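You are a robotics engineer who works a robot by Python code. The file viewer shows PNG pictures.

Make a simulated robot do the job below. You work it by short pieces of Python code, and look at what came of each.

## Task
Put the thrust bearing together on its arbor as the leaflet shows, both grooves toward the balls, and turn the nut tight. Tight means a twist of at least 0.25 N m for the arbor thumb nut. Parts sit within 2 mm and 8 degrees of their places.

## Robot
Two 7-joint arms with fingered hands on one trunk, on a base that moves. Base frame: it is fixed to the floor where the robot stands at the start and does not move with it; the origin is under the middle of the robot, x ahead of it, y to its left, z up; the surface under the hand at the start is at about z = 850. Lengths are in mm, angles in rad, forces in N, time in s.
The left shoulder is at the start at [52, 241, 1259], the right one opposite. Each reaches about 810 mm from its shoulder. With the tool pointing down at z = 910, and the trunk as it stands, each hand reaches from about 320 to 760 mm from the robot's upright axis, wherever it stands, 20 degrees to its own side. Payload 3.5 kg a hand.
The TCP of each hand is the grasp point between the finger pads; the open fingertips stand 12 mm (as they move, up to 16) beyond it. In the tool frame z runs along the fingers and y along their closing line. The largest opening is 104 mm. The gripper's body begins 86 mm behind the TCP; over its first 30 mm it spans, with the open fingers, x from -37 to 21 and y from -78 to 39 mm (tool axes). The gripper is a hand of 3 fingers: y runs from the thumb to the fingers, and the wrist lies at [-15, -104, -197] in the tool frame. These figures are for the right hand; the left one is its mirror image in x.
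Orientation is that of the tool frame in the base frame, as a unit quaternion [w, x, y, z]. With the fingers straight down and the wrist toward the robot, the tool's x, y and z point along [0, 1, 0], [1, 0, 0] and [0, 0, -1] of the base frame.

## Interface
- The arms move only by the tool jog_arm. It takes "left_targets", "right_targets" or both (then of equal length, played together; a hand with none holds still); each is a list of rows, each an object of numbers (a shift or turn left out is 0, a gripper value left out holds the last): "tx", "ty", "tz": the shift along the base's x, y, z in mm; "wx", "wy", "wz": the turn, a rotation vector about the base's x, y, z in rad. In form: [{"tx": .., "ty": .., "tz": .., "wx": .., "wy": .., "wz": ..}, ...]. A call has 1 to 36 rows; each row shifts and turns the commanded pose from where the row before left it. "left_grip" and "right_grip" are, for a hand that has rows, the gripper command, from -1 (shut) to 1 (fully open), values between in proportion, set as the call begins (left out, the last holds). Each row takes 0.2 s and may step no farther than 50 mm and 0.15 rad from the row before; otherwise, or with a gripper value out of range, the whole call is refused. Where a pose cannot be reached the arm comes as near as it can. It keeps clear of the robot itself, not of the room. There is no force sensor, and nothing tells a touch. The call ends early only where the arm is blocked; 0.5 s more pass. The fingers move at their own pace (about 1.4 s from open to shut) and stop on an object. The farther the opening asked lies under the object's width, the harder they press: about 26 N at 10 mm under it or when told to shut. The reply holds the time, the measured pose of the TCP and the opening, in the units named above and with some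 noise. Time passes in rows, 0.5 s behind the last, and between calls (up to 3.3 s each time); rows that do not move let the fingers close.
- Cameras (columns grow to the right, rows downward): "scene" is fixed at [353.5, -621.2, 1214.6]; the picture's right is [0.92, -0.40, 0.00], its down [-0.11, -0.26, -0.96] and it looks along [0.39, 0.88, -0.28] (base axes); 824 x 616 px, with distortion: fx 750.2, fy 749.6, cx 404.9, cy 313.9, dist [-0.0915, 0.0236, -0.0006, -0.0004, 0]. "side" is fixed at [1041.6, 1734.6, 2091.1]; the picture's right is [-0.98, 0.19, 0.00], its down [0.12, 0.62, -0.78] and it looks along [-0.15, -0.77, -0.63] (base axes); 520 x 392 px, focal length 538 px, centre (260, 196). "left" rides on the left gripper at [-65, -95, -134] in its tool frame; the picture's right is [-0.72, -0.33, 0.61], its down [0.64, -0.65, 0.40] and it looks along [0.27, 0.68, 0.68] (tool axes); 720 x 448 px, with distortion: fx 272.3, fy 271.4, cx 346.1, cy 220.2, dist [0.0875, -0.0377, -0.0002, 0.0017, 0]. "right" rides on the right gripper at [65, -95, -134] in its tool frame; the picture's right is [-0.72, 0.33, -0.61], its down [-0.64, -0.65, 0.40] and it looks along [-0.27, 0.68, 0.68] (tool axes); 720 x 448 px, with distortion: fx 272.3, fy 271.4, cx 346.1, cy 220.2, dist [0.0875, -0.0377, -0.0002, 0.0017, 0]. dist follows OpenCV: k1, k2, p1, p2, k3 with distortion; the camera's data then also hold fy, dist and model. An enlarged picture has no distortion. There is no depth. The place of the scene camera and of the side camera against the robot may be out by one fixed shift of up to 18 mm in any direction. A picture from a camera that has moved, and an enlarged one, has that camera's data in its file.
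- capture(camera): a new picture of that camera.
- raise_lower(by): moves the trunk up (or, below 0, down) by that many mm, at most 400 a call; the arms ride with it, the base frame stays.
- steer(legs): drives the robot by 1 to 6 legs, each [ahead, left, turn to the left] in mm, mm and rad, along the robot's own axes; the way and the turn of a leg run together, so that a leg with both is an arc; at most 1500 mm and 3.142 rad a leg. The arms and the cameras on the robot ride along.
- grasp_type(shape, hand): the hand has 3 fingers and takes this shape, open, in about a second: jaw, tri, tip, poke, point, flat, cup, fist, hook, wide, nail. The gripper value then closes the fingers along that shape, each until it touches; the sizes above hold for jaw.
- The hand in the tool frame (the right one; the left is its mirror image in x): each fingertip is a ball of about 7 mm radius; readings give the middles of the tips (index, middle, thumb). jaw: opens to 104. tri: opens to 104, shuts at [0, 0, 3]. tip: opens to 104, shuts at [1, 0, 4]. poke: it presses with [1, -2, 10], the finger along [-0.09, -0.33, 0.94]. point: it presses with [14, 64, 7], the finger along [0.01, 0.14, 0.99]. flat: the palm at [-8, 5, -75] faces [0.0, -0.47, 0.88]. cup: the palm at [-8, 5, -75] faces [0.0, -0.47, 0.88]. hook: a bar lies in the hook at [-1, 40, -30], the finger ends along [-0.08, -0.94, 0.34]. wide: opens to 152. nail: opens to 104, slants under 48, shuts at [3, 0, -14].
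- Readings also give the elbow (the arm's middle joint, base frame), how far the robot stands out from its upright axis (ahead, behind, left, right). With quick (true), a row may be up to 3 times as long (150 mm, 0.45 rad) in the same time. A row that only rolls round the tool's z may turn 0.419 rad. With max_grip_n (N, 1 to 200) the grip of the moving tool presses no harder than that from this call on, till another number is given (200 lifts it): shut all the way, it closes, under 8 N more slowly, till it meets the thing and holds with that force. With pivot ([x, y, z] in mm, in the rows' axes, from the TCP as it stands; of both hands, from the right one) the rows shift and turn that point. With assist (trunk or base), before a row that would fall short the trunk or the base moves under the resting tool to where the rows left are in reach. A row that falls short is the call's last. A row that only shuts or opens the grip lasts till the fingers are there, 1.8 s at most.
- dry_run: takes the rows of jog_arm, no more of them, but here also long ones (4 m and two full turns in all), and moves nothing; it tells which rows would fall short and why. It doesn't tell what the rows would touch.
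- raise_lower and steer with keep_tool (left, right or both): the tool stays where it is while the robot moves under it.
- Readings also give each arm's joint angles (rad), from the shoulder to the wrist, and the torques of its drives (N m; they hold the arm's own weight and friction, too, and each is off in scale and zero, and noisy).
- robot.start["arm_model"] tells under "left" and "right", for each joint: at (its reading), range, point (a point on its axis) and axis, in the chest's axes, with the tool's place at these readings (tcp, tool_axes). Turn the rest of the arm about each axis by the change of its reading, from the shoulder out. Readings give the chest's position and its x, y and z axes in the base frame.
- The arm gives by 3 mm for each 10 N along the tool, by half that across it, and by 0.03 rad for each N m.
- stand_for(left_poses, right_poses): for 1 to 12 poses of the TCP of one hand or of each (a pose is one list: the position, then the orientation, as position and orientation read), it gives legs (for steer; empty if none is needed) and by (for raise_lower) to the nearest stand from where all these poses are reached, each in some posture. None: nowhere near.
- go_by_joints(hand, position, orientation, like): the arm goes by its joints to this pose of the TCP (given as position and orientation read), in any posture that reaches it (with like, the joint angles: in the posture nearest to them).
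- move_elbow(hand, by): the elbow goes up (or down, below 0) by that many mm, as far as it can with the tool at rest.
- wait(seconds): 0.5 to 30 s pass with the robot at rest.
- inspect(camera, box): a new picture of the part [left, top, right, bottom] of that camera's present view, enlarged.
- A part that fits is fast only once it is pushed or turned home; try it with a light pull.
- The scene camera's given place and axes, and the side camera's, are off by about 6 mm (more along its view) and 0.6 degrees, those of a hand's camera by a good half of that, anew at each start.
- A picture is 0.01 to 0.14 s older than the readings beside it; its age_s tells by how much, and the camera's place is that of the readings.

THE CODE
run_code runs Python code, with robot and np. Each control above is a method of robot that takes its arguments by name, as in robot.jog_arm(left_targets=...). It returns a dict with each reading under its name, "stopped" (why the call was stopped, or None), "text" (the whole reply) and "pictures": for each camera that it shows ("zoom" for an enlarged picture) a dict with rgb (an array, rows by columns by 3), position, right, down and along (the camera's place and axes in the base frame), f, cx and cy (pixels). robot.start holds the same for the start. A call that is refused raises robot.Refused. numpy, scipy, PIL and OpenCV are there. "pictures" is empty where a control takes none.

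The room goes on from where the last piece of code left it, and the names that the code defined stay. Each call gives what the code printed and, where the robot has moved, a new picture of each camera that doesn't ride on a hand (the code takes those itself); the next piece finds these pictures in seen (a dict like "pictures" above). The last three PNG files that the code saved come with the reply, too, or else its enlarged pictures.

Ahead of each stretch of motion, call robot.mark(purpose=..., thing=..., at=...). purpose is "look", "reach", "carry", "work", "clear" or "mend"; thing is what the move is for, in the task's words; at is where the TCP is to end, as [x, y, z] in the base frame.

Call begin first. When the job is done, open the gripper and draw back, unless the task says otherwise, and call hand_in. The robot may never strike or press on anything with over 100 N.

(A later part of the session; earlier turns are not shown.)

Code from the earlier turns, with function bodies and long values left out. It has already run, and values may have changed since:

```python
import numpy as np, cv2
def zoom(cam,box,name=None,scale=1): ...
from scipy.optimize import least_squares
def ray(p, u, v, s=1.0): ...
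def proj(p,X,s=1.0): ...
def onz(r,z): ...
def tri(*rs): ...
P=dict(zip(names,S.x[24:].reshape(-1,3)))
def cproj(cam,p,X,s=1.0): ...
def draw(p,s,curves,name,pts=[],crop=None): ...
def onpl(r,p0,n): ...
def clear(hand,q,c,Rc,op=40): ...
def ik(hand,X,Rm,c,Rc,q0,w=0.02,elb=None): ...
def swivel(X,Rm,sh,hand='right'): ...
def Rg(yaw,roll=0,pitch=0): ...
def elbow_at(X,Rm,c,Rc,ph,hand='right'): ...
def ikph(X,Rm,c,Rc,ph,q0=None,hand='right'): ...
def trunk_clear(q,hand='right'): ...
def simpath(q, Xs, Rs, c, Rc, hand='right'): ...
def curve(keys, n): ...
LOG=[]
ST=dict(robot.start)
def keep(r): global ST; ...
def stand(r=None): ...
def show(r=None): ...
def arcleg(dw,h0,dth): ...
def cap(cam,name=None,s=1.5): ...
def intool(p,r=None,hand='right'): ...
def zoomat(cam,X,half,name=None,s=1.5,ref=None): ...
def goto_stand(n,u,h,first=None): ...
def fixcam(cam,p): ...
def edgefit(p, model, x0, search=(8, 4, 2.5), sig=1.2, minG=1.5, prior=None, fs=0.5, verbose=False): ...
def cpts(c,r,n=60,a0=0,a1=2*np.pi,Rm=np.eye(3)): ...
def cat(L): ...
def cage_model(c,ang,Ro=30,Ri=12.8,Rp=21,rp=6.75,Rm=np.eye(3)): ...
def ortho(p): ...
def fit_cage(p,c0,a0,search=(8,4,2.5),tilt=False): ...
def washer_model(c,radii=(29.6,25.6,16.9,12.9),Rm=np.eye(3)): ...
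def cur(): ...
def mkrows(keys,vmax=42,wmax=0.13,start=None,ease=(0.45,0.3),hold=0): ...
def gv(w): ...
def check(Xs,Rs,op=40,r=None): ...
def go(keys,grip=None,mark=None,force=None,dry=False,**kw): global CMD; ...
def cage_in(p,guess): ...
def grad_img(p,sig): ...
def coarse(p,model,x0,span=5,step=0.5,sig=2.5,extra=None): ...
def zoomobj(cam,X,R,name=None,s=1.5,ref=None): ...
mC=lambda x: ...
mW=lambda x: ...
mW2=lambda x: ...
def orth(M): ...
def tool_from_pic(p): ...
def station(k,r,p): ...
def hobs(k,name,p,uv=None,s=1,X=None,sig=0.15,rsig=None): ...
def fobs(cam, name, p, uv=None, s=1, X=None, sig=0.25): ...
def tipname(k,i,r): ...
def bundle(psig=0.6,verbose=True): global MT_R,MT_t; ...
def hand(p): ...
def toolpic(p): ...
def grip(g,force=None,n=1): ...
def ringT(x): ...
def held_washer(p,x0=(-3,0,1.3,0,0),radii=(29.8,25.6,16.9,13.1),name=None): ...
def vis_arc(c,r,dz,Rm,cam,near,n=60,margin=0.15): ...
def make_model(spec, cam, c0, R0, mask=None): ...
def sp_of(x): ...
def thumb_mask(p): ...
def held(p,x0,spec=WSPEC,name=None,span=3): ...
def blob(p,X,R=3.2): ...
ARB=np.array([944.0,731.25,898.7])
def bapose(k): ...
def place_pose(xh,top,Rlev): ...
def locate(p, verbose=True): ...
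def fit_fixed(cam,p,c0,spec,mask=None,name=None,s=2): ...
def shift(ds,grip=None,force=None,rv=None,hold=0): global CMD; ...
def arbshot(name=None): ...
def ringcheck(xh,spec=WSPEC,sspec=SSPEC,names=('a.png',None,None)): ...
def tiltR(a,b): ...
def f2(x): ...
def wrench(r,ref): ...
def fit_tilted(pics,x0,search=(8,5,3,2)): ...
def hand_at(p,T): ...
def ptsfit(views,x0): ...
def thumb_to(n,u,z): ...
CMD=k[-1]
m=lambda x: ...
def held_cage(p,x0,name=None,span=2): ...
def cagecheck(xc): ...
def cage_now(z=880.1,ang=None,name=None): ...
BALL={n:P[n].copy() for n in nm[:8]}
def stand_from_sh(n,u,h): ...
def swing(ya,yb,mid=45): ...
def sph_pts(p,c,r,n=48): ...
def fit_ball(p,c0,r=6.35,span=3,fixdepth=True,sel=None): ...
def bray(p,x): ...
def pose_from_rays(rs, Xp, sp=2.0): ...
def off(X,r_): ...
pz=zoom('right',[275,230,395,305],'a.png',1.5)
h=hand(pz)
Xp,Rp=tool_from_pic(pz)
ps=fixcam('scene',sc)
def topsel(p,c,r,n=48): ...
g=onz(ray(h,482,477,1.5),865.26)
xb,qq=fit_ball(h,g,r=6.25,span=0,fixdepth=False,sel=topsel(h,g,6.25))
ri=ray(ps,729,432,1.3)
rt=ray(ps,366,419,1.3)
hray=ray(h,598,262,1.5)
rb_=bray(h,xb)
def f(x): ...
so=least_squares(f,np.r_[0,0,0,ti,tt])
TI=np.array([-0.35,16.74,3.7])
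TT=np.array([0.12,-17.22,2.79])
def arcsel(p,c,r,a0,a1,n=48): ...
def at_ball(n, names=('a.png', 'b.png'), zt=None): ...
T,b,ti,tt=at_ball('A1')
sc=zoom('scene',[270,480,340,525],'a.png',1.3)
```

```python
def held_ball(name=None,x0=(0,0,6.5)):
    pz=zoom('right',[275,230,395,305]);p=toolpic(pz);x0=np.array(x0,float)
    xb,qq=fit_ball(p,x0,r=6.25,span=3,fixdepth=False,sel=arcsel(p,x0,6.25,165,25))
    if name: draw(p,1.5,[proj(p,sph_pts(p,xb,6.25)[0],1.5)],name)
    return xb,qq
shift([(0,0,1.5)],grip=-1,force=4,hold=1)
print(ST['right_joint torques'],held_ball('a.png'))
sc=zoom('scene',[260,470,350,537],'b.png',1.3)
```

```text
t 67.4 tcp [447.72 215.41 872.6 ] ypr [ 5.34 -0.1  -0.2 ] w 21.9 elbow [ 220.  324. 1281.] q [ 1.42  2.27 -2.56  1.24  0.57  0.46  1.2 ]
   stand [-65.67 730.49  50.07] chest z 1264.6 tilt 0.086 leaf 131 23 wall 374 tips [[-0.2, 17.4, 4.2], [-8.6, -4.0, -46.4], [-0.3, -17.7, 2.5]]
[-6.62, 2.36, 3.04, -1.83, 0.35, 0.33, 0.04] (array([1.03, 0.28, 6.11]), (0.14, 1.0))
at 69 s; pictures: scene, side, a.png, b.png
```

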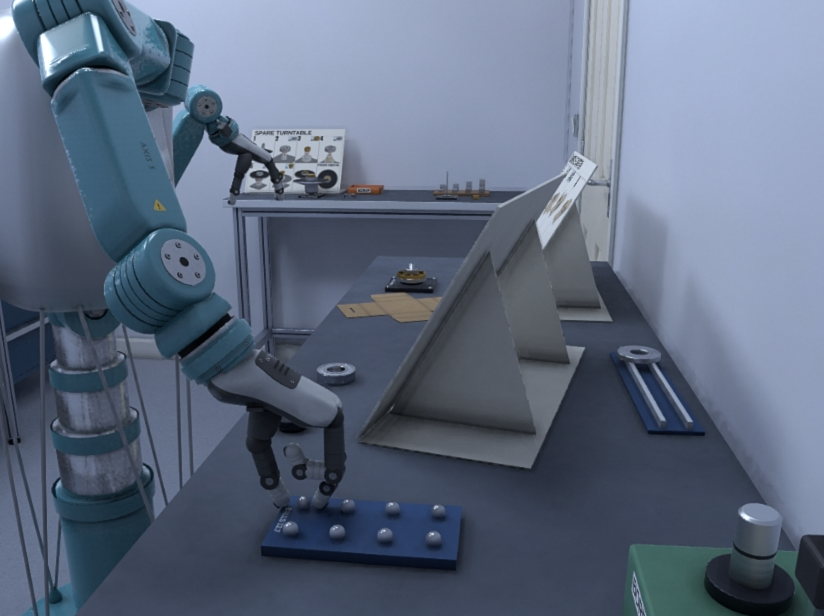

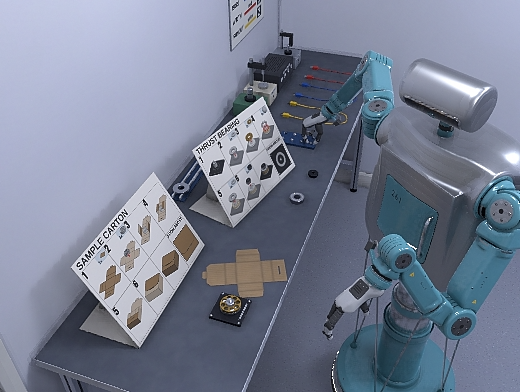

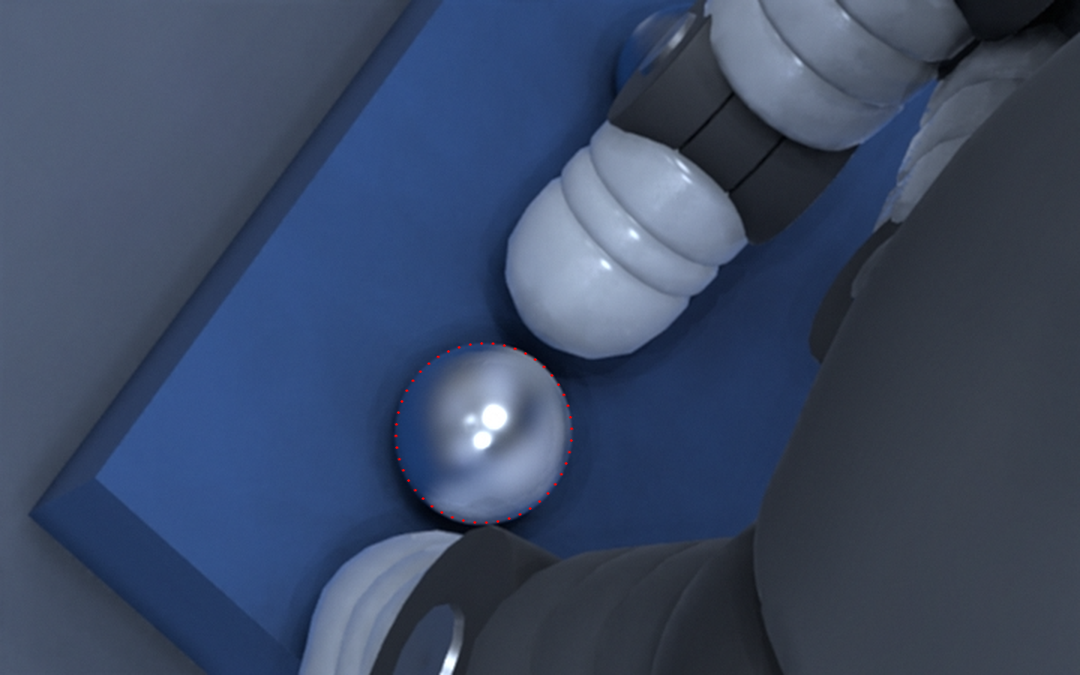

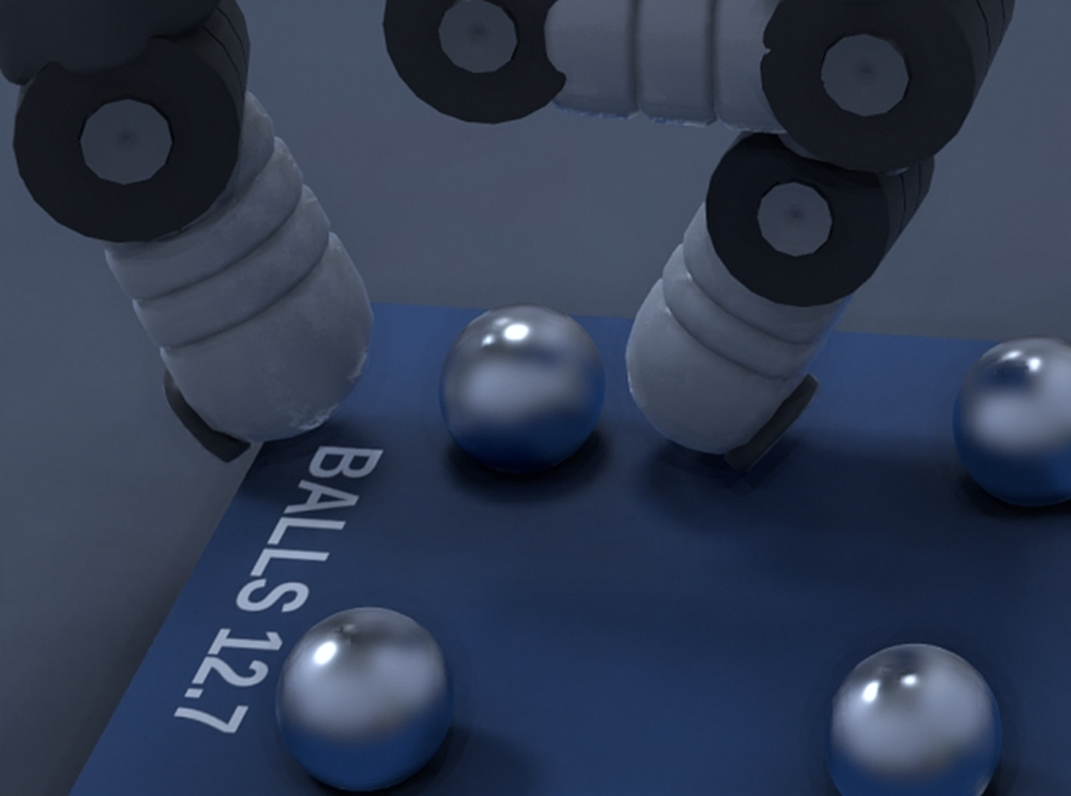

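```python
T,b,ti,tt=at_ball('A1',(None,None))
robot.mark(purpose='reach',thing='ball 1',at=[float(v) for v in BALL['A1']+[0,0,7]])
shift([np.array([0,0,2.2]),T[1]@np.array([0.3*b[0],0.3*b[1],0])],grip=gv(17),hold=1)
print(ST['right_joint torques'])
T,b,ti,tt=at_ball('A1')
```

```text
ball in tool [0.51 0.79 6.92] index [-0.34 17.05  3.68] thumb [  0.09 -18.36   2.82] corr [ 0.78 -0.64  0.24] res 1.1 (0.2, 1.0) (0.4, 0.94) (0.44, 1.0) (0.36, 0.96)
t 72.2 tcp [445.95 215.64 873.6 ] ypr [ 5.28 -0.   -0.26] w 18.7 elbow [ 218.  318. 1286.] q [ 1.41  2.27 -2.55  1.24  0.57  0.46  1.2 ]
   stand [-65.59 730.54  50.07] chest z 1264.6 tilt 0.086 leaf 130 23 wall 373 tips [[-0.1, 14.9, 3.1], [-8.6, -4.0, -46.4], [-0.6, -16.1, 3.3]]
[-6.19, 2.89, 3.66, -1.93, 0.37, 0.41, 0.02]
ball in tool [0.5  0.35 8.12] index [-0.31 15.71  4.05] thumb [  0.19 -16.87   2.68] corr [ 1.04 -1.45  0.38] res 9.3 (0.12, 1.0) (0.48, 0.5) (0.38, 0.82) (0.49, 0.96)
at 72 s; pictures: scene, side, a.png, b.png
```

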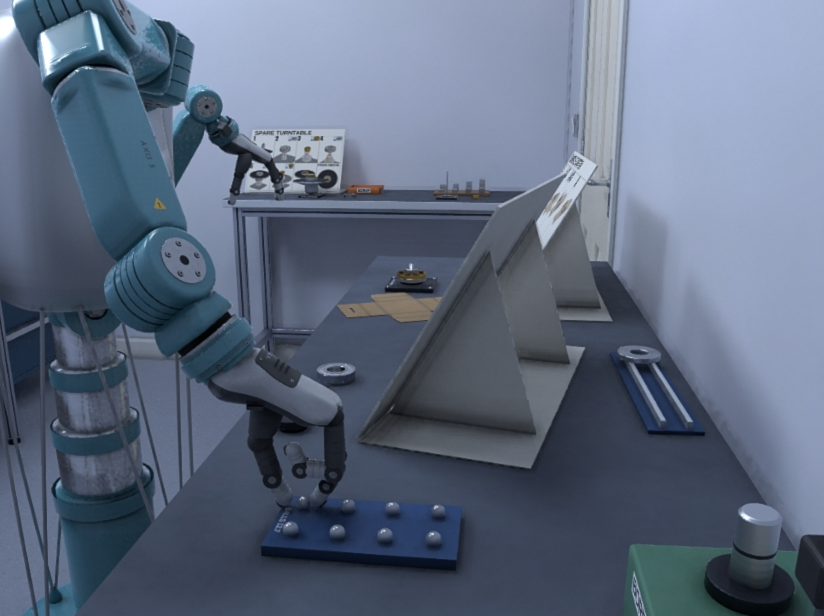

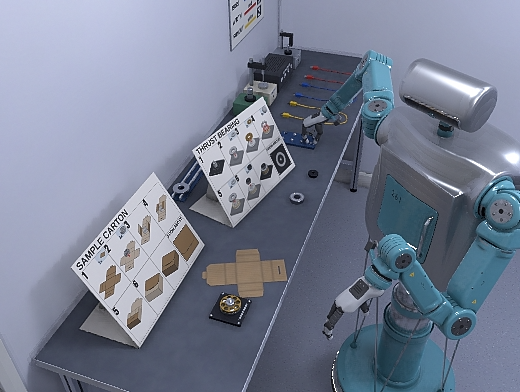

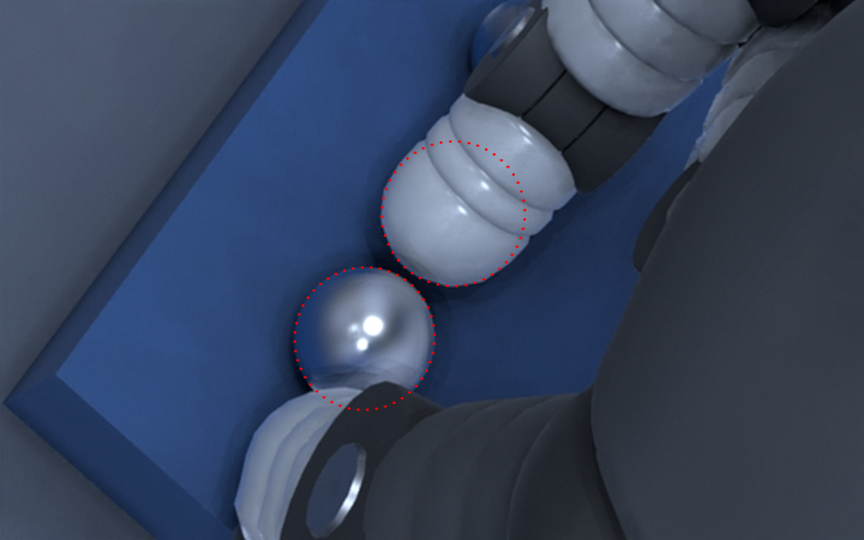

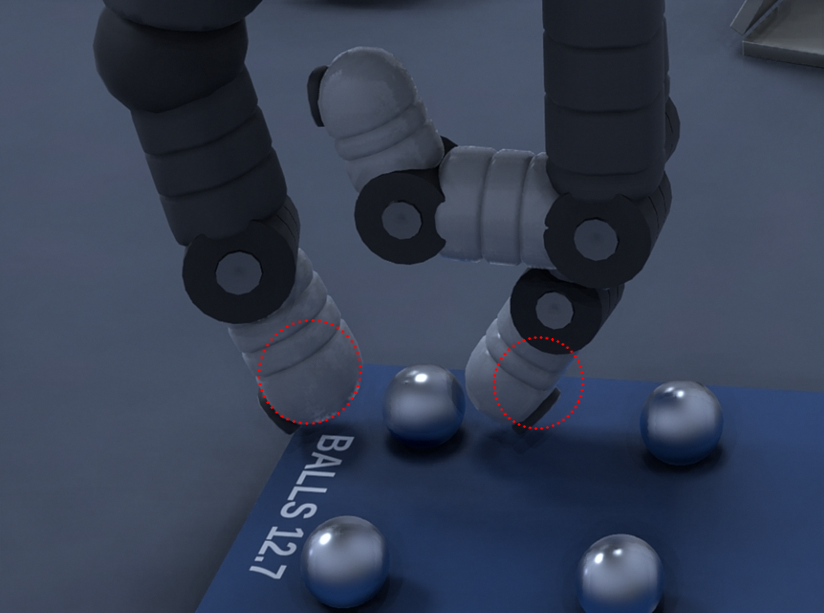

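```python
def tips_now():
    global TI,TT
    TI=np.array([-0.3,ST['right_fingertips'][0][1],3.7]);TT=np.array([0.1,ST['right_fingertips'][2][1],2.8])
tips_now();T,b,ti,tt=at_ball('A1',(None,'b.png'))
```

```text
ball in tool [0.27 0.95 8.73] index [-0.21 14.24  3.53] thumb [  0.02 -16.2    2.96] corr [ 0.59 -0.99  0.99] res 1.2 (0.14, 1.0) (0.38, 0.89) (0.31, 0.76) (0.43, 0.96)
at 72 s; pictures: b.png
```

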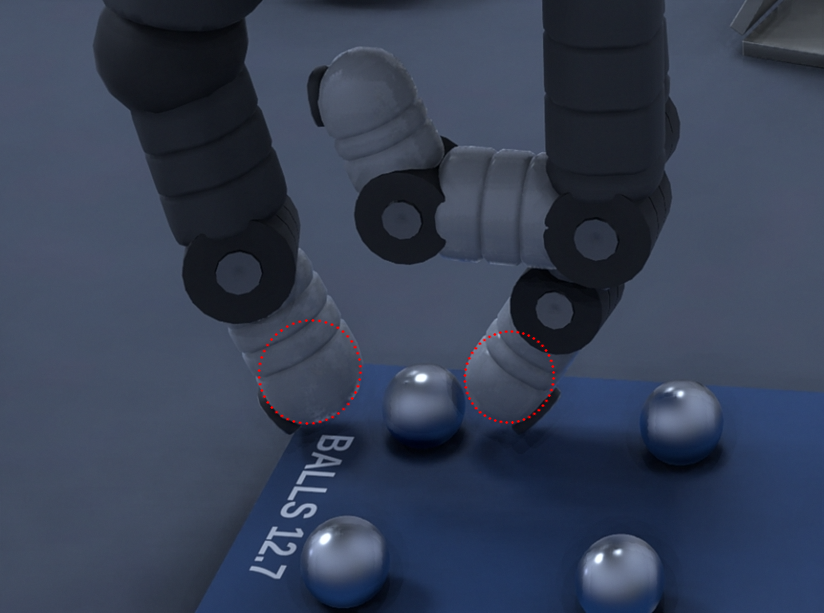

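```python
shift([T[1]@np.array([0.35,1.4,2.0])])
print(ST['right_joint torques']);tips_now();T,b,ti,tt=at_ball('A1',(None,None))
if abs(b[0])<1 and abs(b[1]+0.5)<1.2 and b[2]<7.6:
    grip(-1,4)
    print(ST['right_joint torques'],held_ball('a.png'))
sc=zoom('scene',[260,470,350,537],'b.png',1.3)
```

```text
t 72.9 tcp [446.11 216.55 871.8 ] ypr [ 5.28 -0.   -0.26] w 18.7 elbow [ 219.  323. 1285.] q [ 1.42  2.27 -2.55  1.24  0.57  0.46  1.2 ]
   stand [-65.59 730.54  50.07] chest z 1264.6 tilt 0.086 leaf 130 23 wall 374 tips [[-0.1, 14.9, 3.1], [-8.6, -4.0, -46.4], [-0.6, -16.1, 3.3]]
[-5.91, 2.61, 3.5, -2.09, 0.32, 0.51, 0.07]
ball in tool [-0.47  0.93  7.47] index [-0.23 14.38  3.58] thumb [  0.03 -16.37   2.93] corr [ 0.65 -1.41  1.05] res 1.3 (0.15, 1.0) (0.47, 0.89) (0.31, 0.94) (0.43, 0.83)
at 73 s; pictures: scene, side, b.png
```

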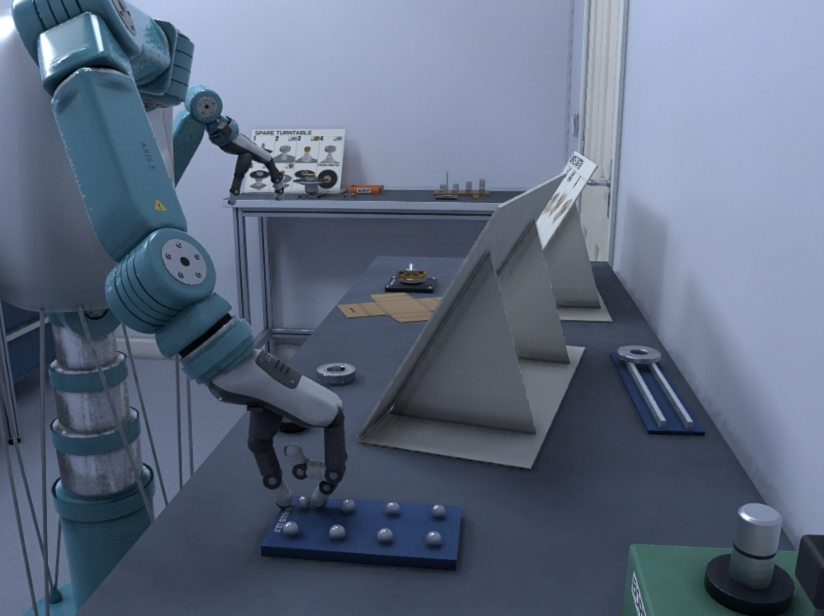

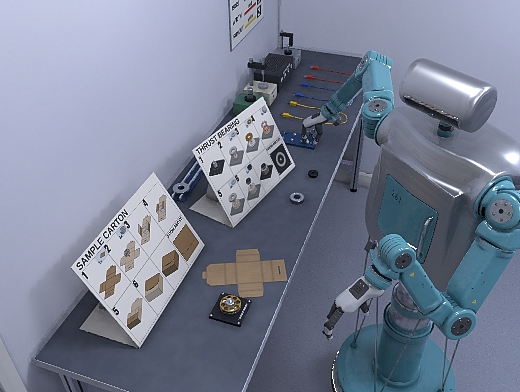

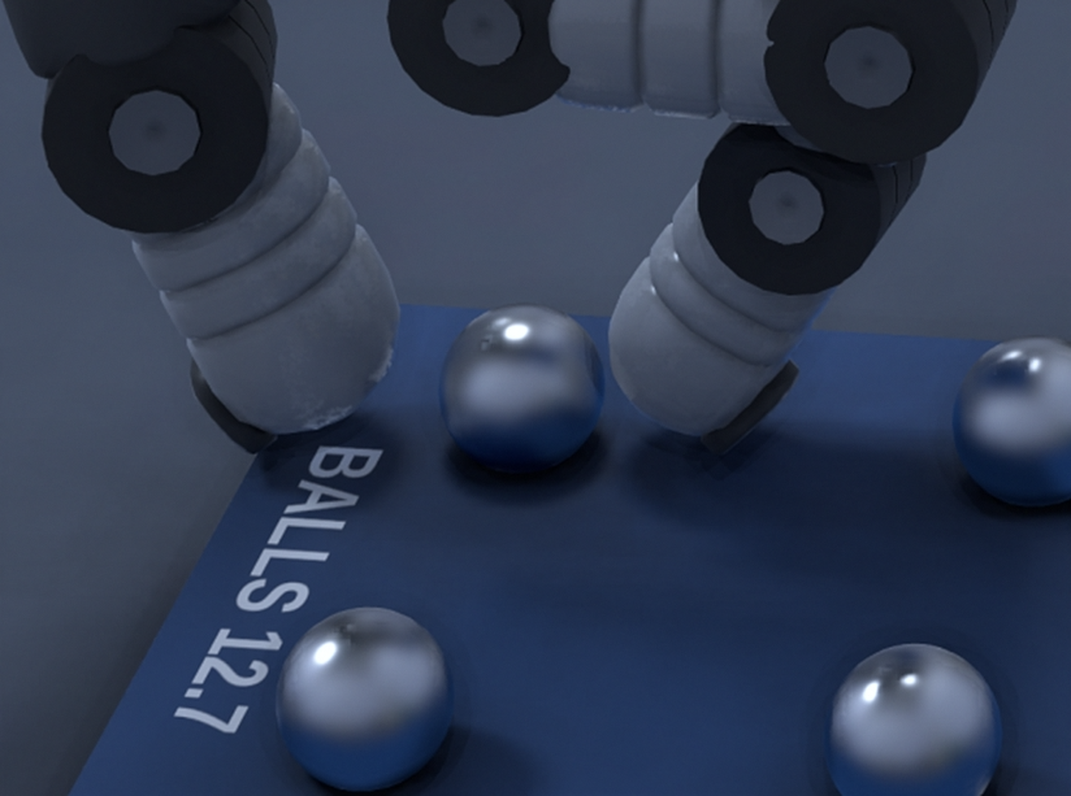

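```python
shift([T[1]@np.array([-0.3,1.3,0.8])])
print(ST['right_joint torques']);tips_now();T,b,ti,tt=at_ball('A1',(None,None))
if abs(b[0])<1 and abs(b[1]+0.5)<1.5 and b[2]<7.6:
    grip(-1,4)
    print(ST['right_joint torques'],held_ball('a.png'))
sc=zoom('scene',[260,470,350,537],'b.png',1.3)
```

```text
t 73.5 tcp [447.77 215.91 871.4 ] ypr [ 5.19 -0.   -0.26] w 18.8 elbow [ 219.  323. 1283.] q [ 1.42  2.27 -2.56  1.24  0.57  0.46  1.2 ]
   stand [-65.59 730.54  50.07] chest z 1264.7 tilt 0.086 leaf 130 23 wall 373 tips [[-0.3, 14.4, 4.5], [-8.6, -4.0, -46.4], [-0.9, -16.7, 3.4]]
[-6.5, 2.24, 3.7, -1.56, 0.31, 0.2, 0.01]
ball in tool [-0.1  -0.34  6.82] index [-0.23 14.2   3.56] thumb [  0.03 -16.61   2.95] corr [-0.06 -0.13  0.02] res 0.5 (0.27, 1.0) (0.46, 0.94) (0.35, 0.94) (0.49, 0.96)
t 74.8 tcp [449.11 217.17 873.1 ] ypr [ 5.19 -0.1  -0.2 ] w 7.2 elbow [ 219.  323. 1283.] q [ 1.42  2.27 -2.55  1.24  0.57  0.46  1.2 ]
   stand [-65.59 730.54  50.07] chest z 1264.6 tilt 0.086 leaf 128 23 wall 371 tips [[0.9, 10.1, 4.0], [-8.9, -4.1, -52.2], [0.2, -12.6, 3.3]]
[-5.83, 2.34, 2.1, -1.61, -0.02, 0.1, -0.02] (array([ 0.25, -2.05,  6.26]), (0.25, 0.83))
at 75 s; pictures: scene, side, a.png, b.png
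```

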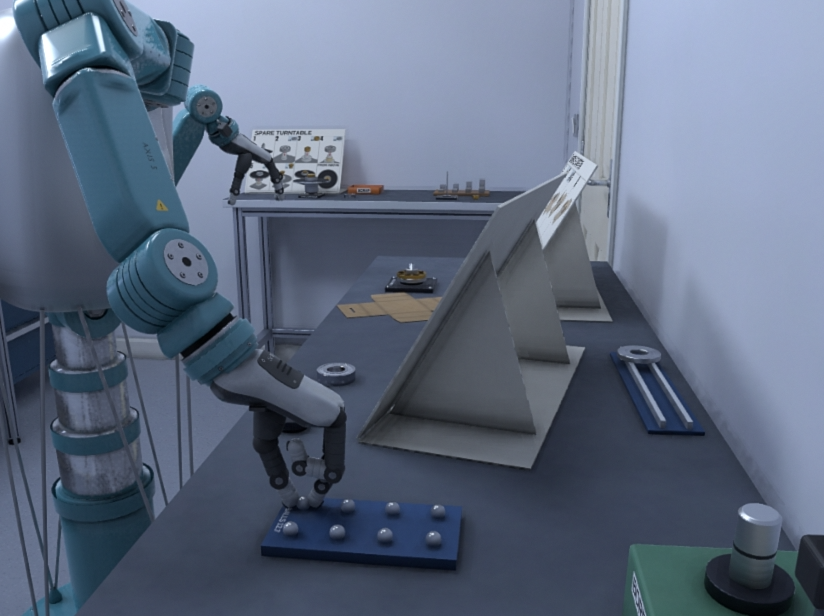

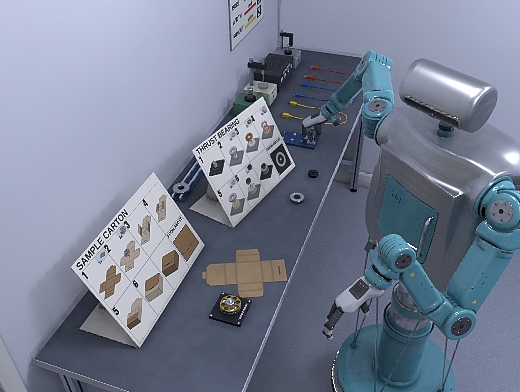

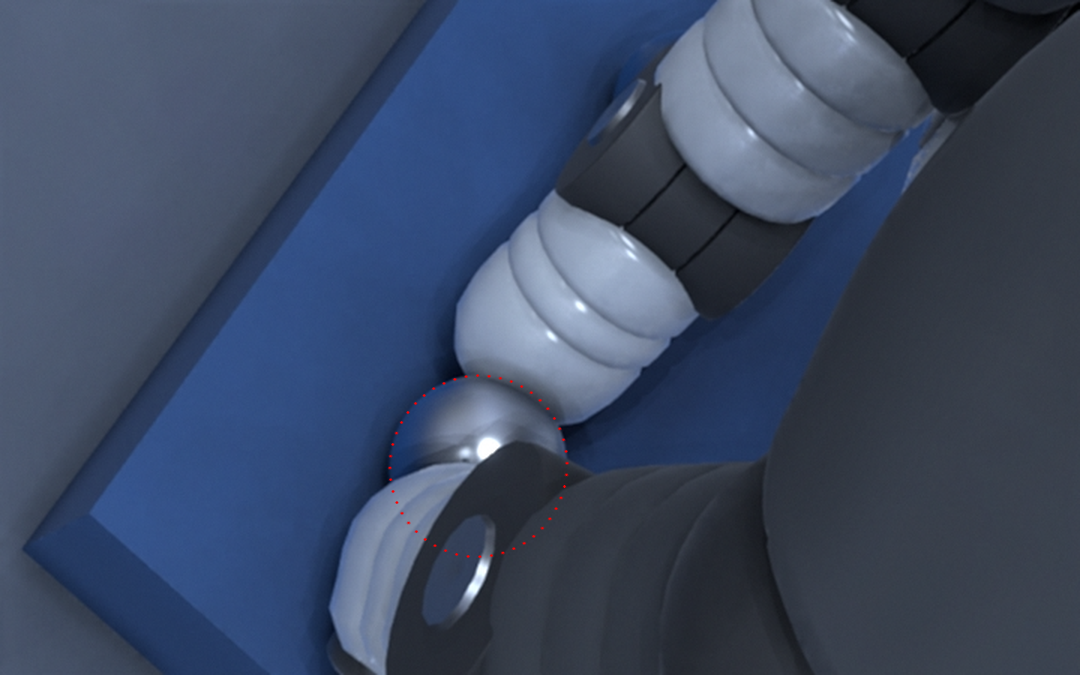

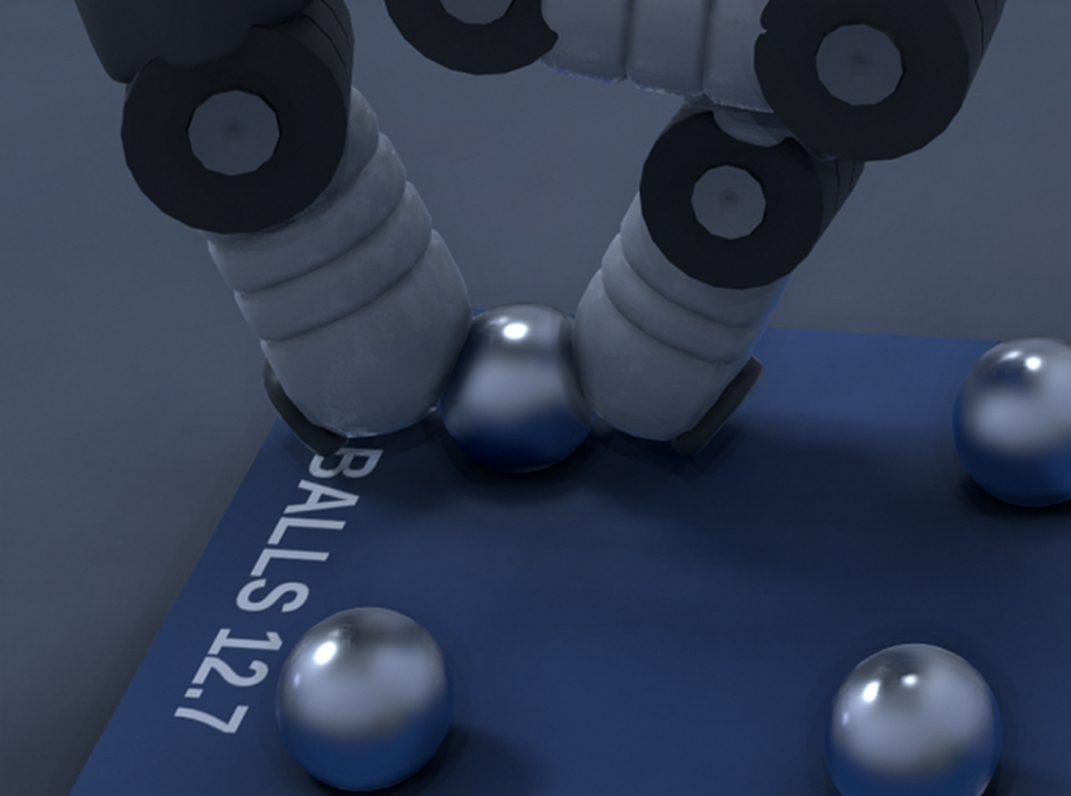

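```python
robot.mark(purpose='carry',thing='ball 1',at=[float(v) for v in np.r_[ARB[:2],893]])
shift([(0,0,2.5),(0,0,4),(0,0,5.5)])
def held_ball(name=None,x0=(0.2,-1.6,6.7)):
    pz=zoom('right',[275,230,395,305]);p=toolpic(pz);x0=np.array(x0,float)
    xb,qq=fit_ball(p,x0,r=6.25,span=2,fixdepth=True,sel=arcsel(p,x0,6.25,178,355))
    if name: draw(p,1.5,[proj(p,sph_pts(p,xb,6.25)[0],1.5)],name)
    return xb,qq
print(held_ball('a.png'))
sc=zoom('scene',[260,455,350,522],'b.png',1.3)
```

```text
t 75.9 tcp [447.72 216.57 882.  ] ypr [ 5.34  0.05 -0.41] w 8.4 elbow [ 220.  321. 1292.] q [ 1.37  2.27 -2.52  1.27  0.58  0.46  1.21]
   stand [-65.59 730.54  50.07] chest z 1264.6 tilt 0.086 leaf 128 24 wall 372 tips [[2.7, 6.0, 3.6], [-8.5, -4.7, -54.0], [0.9, -8.2, 2.6]]
(array([-1.79, -1.93,  6.91]), (0.43, 0.5))
at 76 s; pictures: scene, side, a.png, b.png
```

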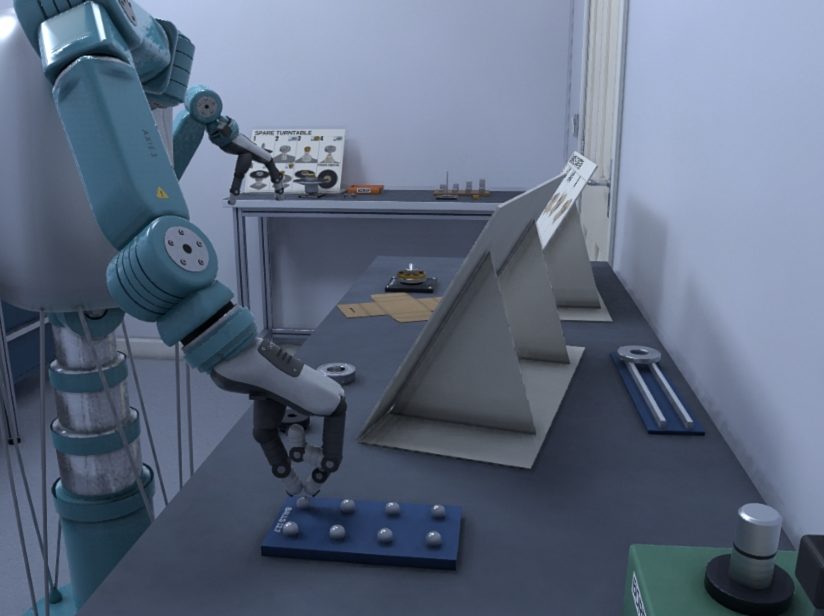

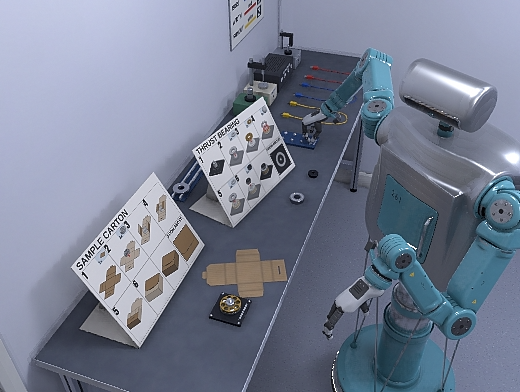

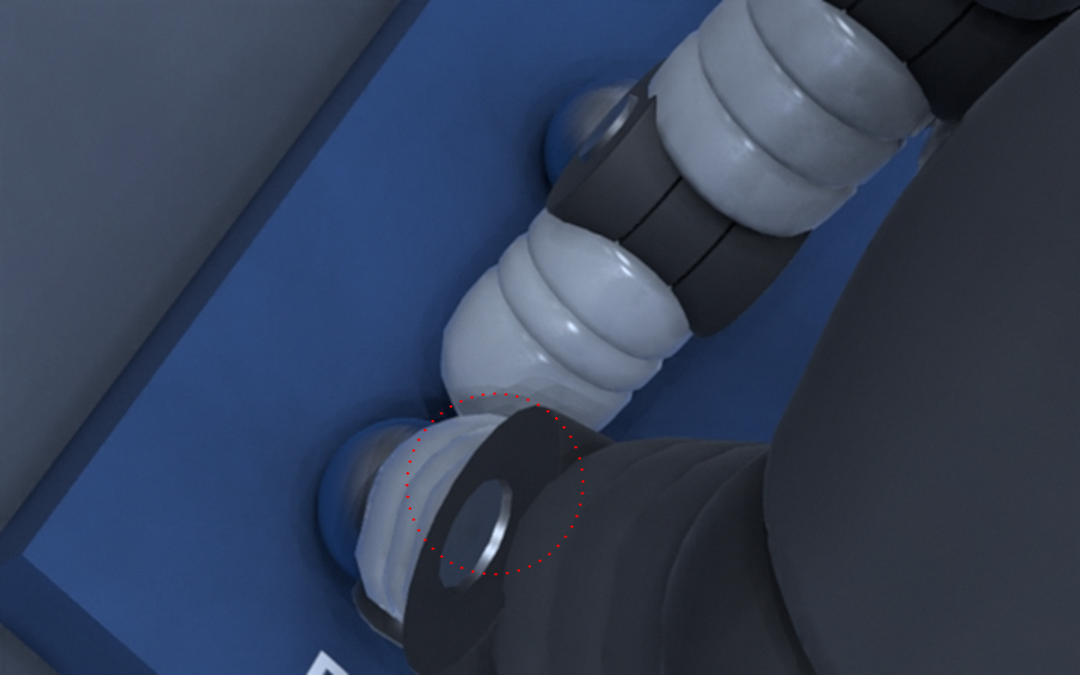

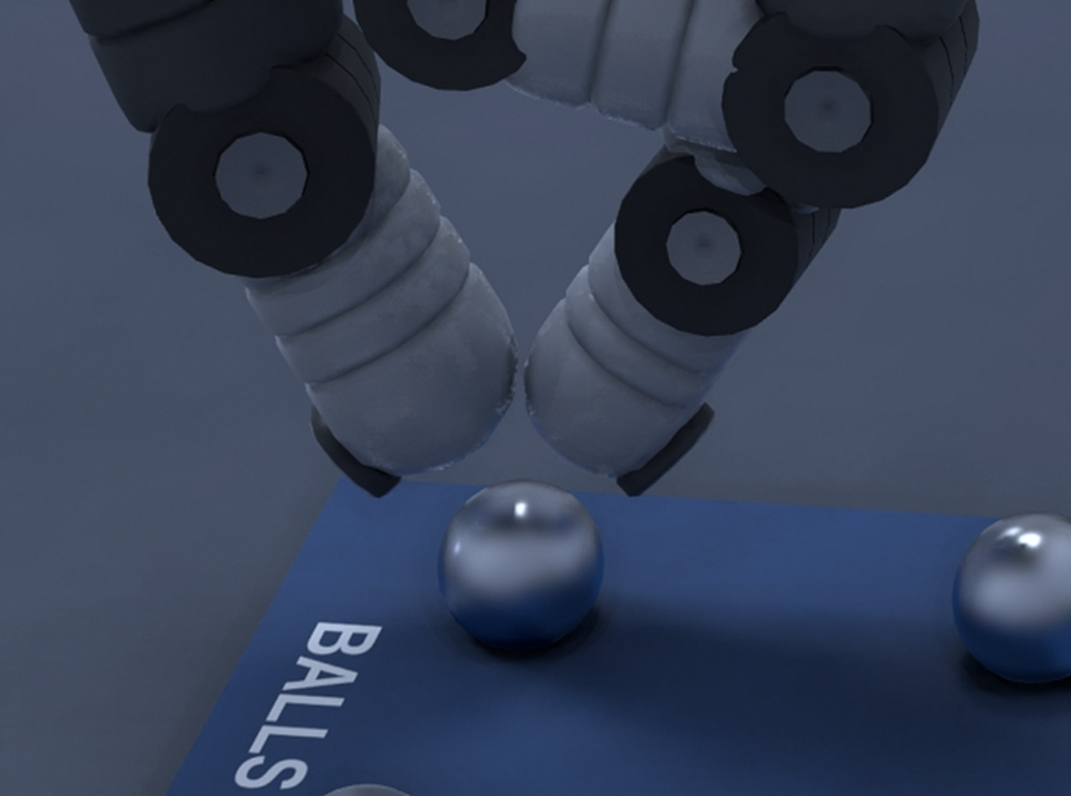

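```python
robot.mark(purpose='mend',thing='ball 1',at=[float(v) for v in BALL['A1']+[0,0,34]])
shift([(0,0,7),(0,0,9)],grip=gv(30),force=200)
r=keep(robot.grasp_type(shape='nail',hand='right'));show()
robot.mark(purpose='reach',thing='ball 1',at=[float(v) for v in BALL['A1']])
shift([(0,0,-2),(0,0,-2),(0,0,-2),(0,0,-2),(0,0,-2)],grip=gv(23),hold=1)
sc=zoom('scene',[240,415,378,518],'b.png',1.3);pz=zoom('right',[260,210,420,310],'a.png',1.5);sd=zoom('side',[280,110,335,152],'c.png',2)
```

```text
t 76.8 tcp [448.69 217.5  900.8 ] ypr [ 5.28 -0.05 -0.1 ] w 28.2 elbow [ 221.  324. 1308.] q [ 1.29  2.29 -2.46  1.31  0.58  0.46  1.22]
   stand [-65.59 730.54  50.07] chest z 1264.6 tilt 0.086 leaf 126 24 wall 371 tips [[-0.6, 22.1, 3.5], [-7.7, -4.0, -46.5], [0.4, -22.7, 3.2]]
t 77.7 tcp [448.65 217.36 900.7 ] ypr [ 5.44  0.05 -0.15] w 99.5 elbow [ 221.  324. 1308.] q [ 1.29  2.29 -2.46  1.3   0.58  0.47  1.22]
   stand [-65.59 730.54  50.07] chest z 1264.6 tilt 0.086 leaf 126 24 wall 370 tips [[-0.8, 56.2, 3.0], [-7.7, -4.0, -46.5], [0.7, -59.8, 2.2]]
t 79.4 tcp [448.58 216.5  889.8 ] ypr [ 5.44 -0.   -0.26] w 27.3 elbow [ 218.  323. 1296.] q [ 1.34  2.28 -2.5   1.28  0.58  0.47  1.22]
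   stand [-65.59 730.54  50.07] chest z 1264.6 tilt 0.086 leaf 127 24 wall 371 tips [[2.4, 19.3, -13.7], [-7.7, -4.0, -46.5], [1.8, -23.6, -15.8]]
at 79 s; pictures: scene, side, b.png, a.png, c.png
```

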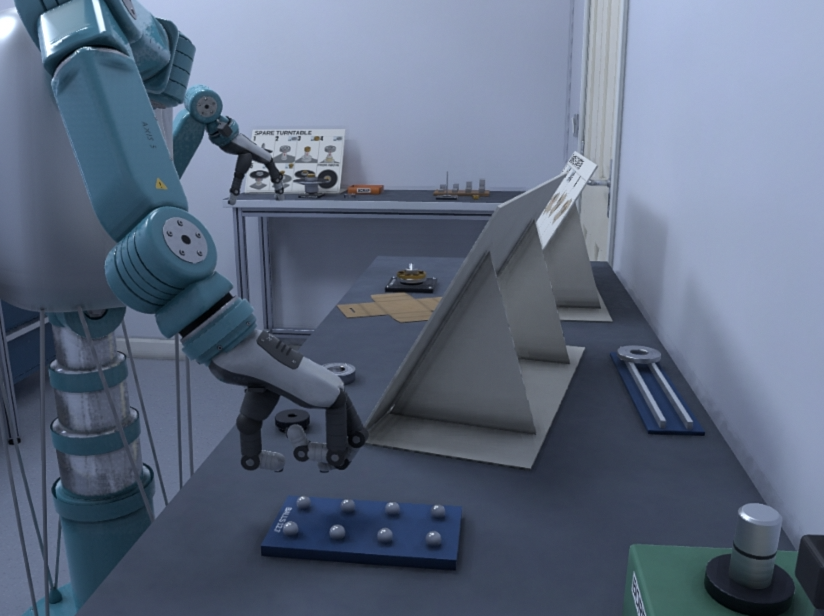

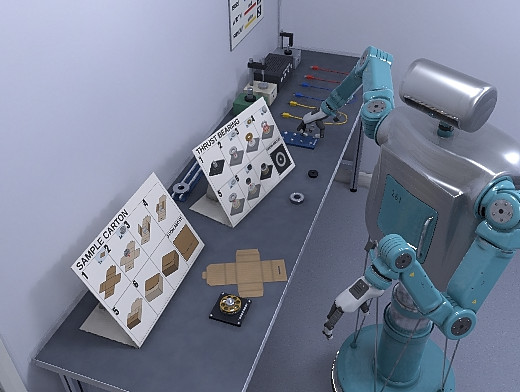

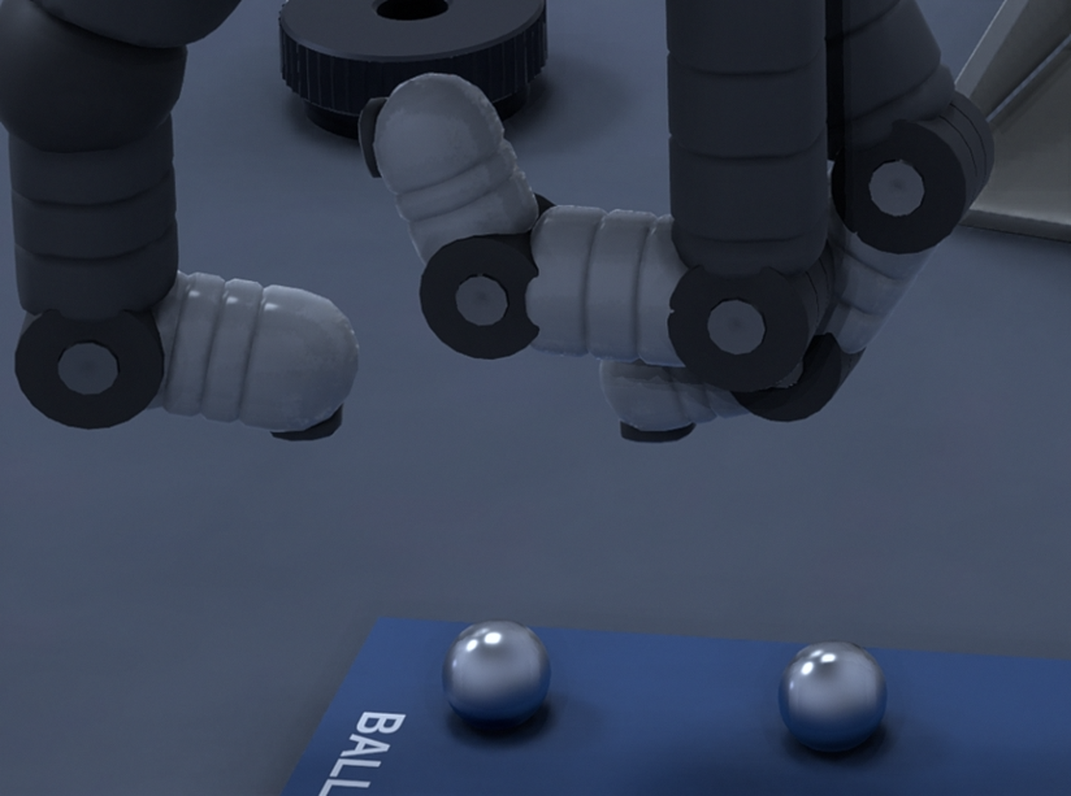

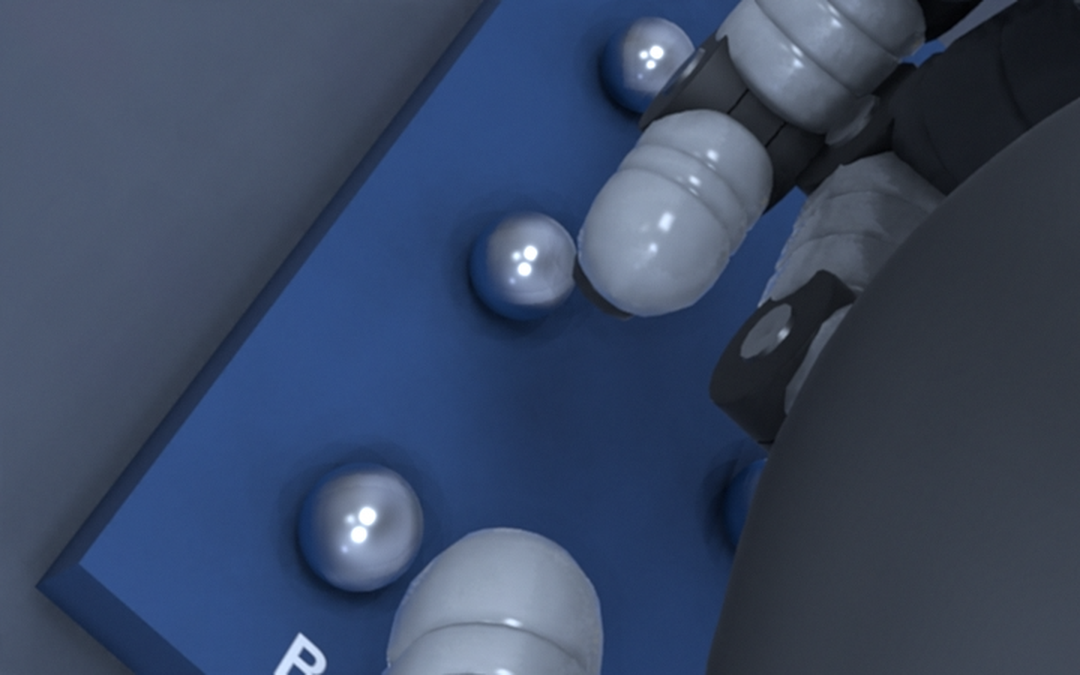

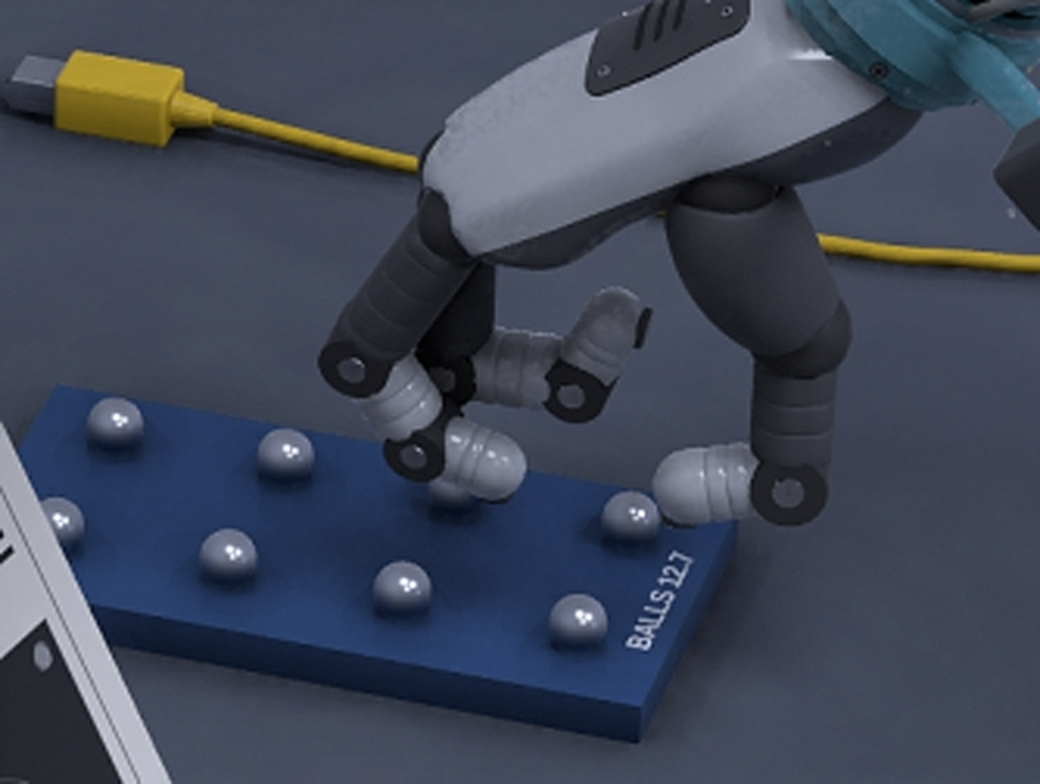

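```python
h=hand(pz);Xp,Rp=tool_from_pic(pz);ps=fixcam('scene',sc);pd=fixcam('side',sd)
rs=[]
for n in ('A1','A2','A3'):
    x,qq=fit_ball(h,BALL[n],r=6.25,span=3);print(n,x-BALL[n],qq);rs.append((BALL[n],bray(h,x)))
T=(pose_from_rays(rs,Xp,1.5),Rp);print('tcp',T[0],'pic',Xp,'cmd',CMD[0]);h=hand_at(pz,T)
ti,tt=[T[0]+Rp@np.array(ST['right_fingertips'][i]) for i in (0,2)]
xi,q1=fit_ball(h,ti,r=6.7,span=2,sel=arcsel(h,ti,6.7,20,200));xi2,q2=fit_ball(pd,ti,r=6.7,span=2,sel=arcsel(pd,ti,6.7,280,70))
xt,q3=fit_ball(h,tt,r=7.6,span=2,sel=arcsel(h,tt,7.6,200,350));xt2,q4=fit_ball(ps,tt,r=7.6,span=2,sel=arcsel(ps,tt,7.6,280,45));xt3,q5=fit_ball(pd,tt,r=7.6,span=2,sel=arcsel(pd,tt,7.6,130,260))
I,e1=tri(bray(h,xi),bray(pd,xi2));Th,e2=tri(bray(h,xt),bray(ps,xt2),bray(pd,xt3));print('index',Rp.T@(I-T[0]),e1,'thumb',Rp.T@(Th-T[0]),e2,q1,q2,q3,q4,q5)
for nmn,uv,xx in [('thumb nail front near',(332,437),1.5-4.5),('thumb nail back near',(275,438),1.5-4.5),('index nail front near',(622,436),2.4-4),('index nail back',(690,436),2.4-4)]:
    w=onpl(ray(ps,*uv,1.3),T[0]+Rp[:,0]*xx,Rp[:,0]);print(nmn,Rp.T@(w-T[0]))
draw(h,1.5,[proj(h,sph_pts(h,I,6.7)[0],1.5),proj(h,sph_pts(h,Th,7.6)[0],1.5)],'a.png');draw(ps,1.3,[proj(ps,sph_pts(ps,I,6.7)[0],1.3),proj(ps,sph_pts(ps,Th,7.6)[0],1.3)],'b.png')
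l_=cap('left');print(cproj('left',l_,T[0]))
```

```text
A1 [-0.59  0.   -0.13] (0.27, 0.96)
A2 [-0.52 -0.05 -0.07] (0.29, 0.67)
A3 [-0.48 -2.07 -0.05] (0.49, 0.62)
tcp [497.24 -44.29 888.89] pic [495.99 -44.08 890.01] cmd [499.02 -44.59 885.96]
index [  2.08  18.22 -14.7 ] [0.36, 0.36] thumb [  1.34 -24.05 -15.86] [0.24, 0.17, 0.31] (0.37, 0.75) (0.17, 1.0) (0.38, 0.9) (0.31, 0.88) (0.24, 0.76)
thumb nail front near [ -3.   -19.05  -8.01]
thumb nail back near [ -3.   -25.65  -7.78]
index nail front near [-1.6  14.18 -7.98]
index nail back [-1.6  22.03 -8.11]
[[741.03 152.38]]
at 79 s; pictures: a.png, b.png
```

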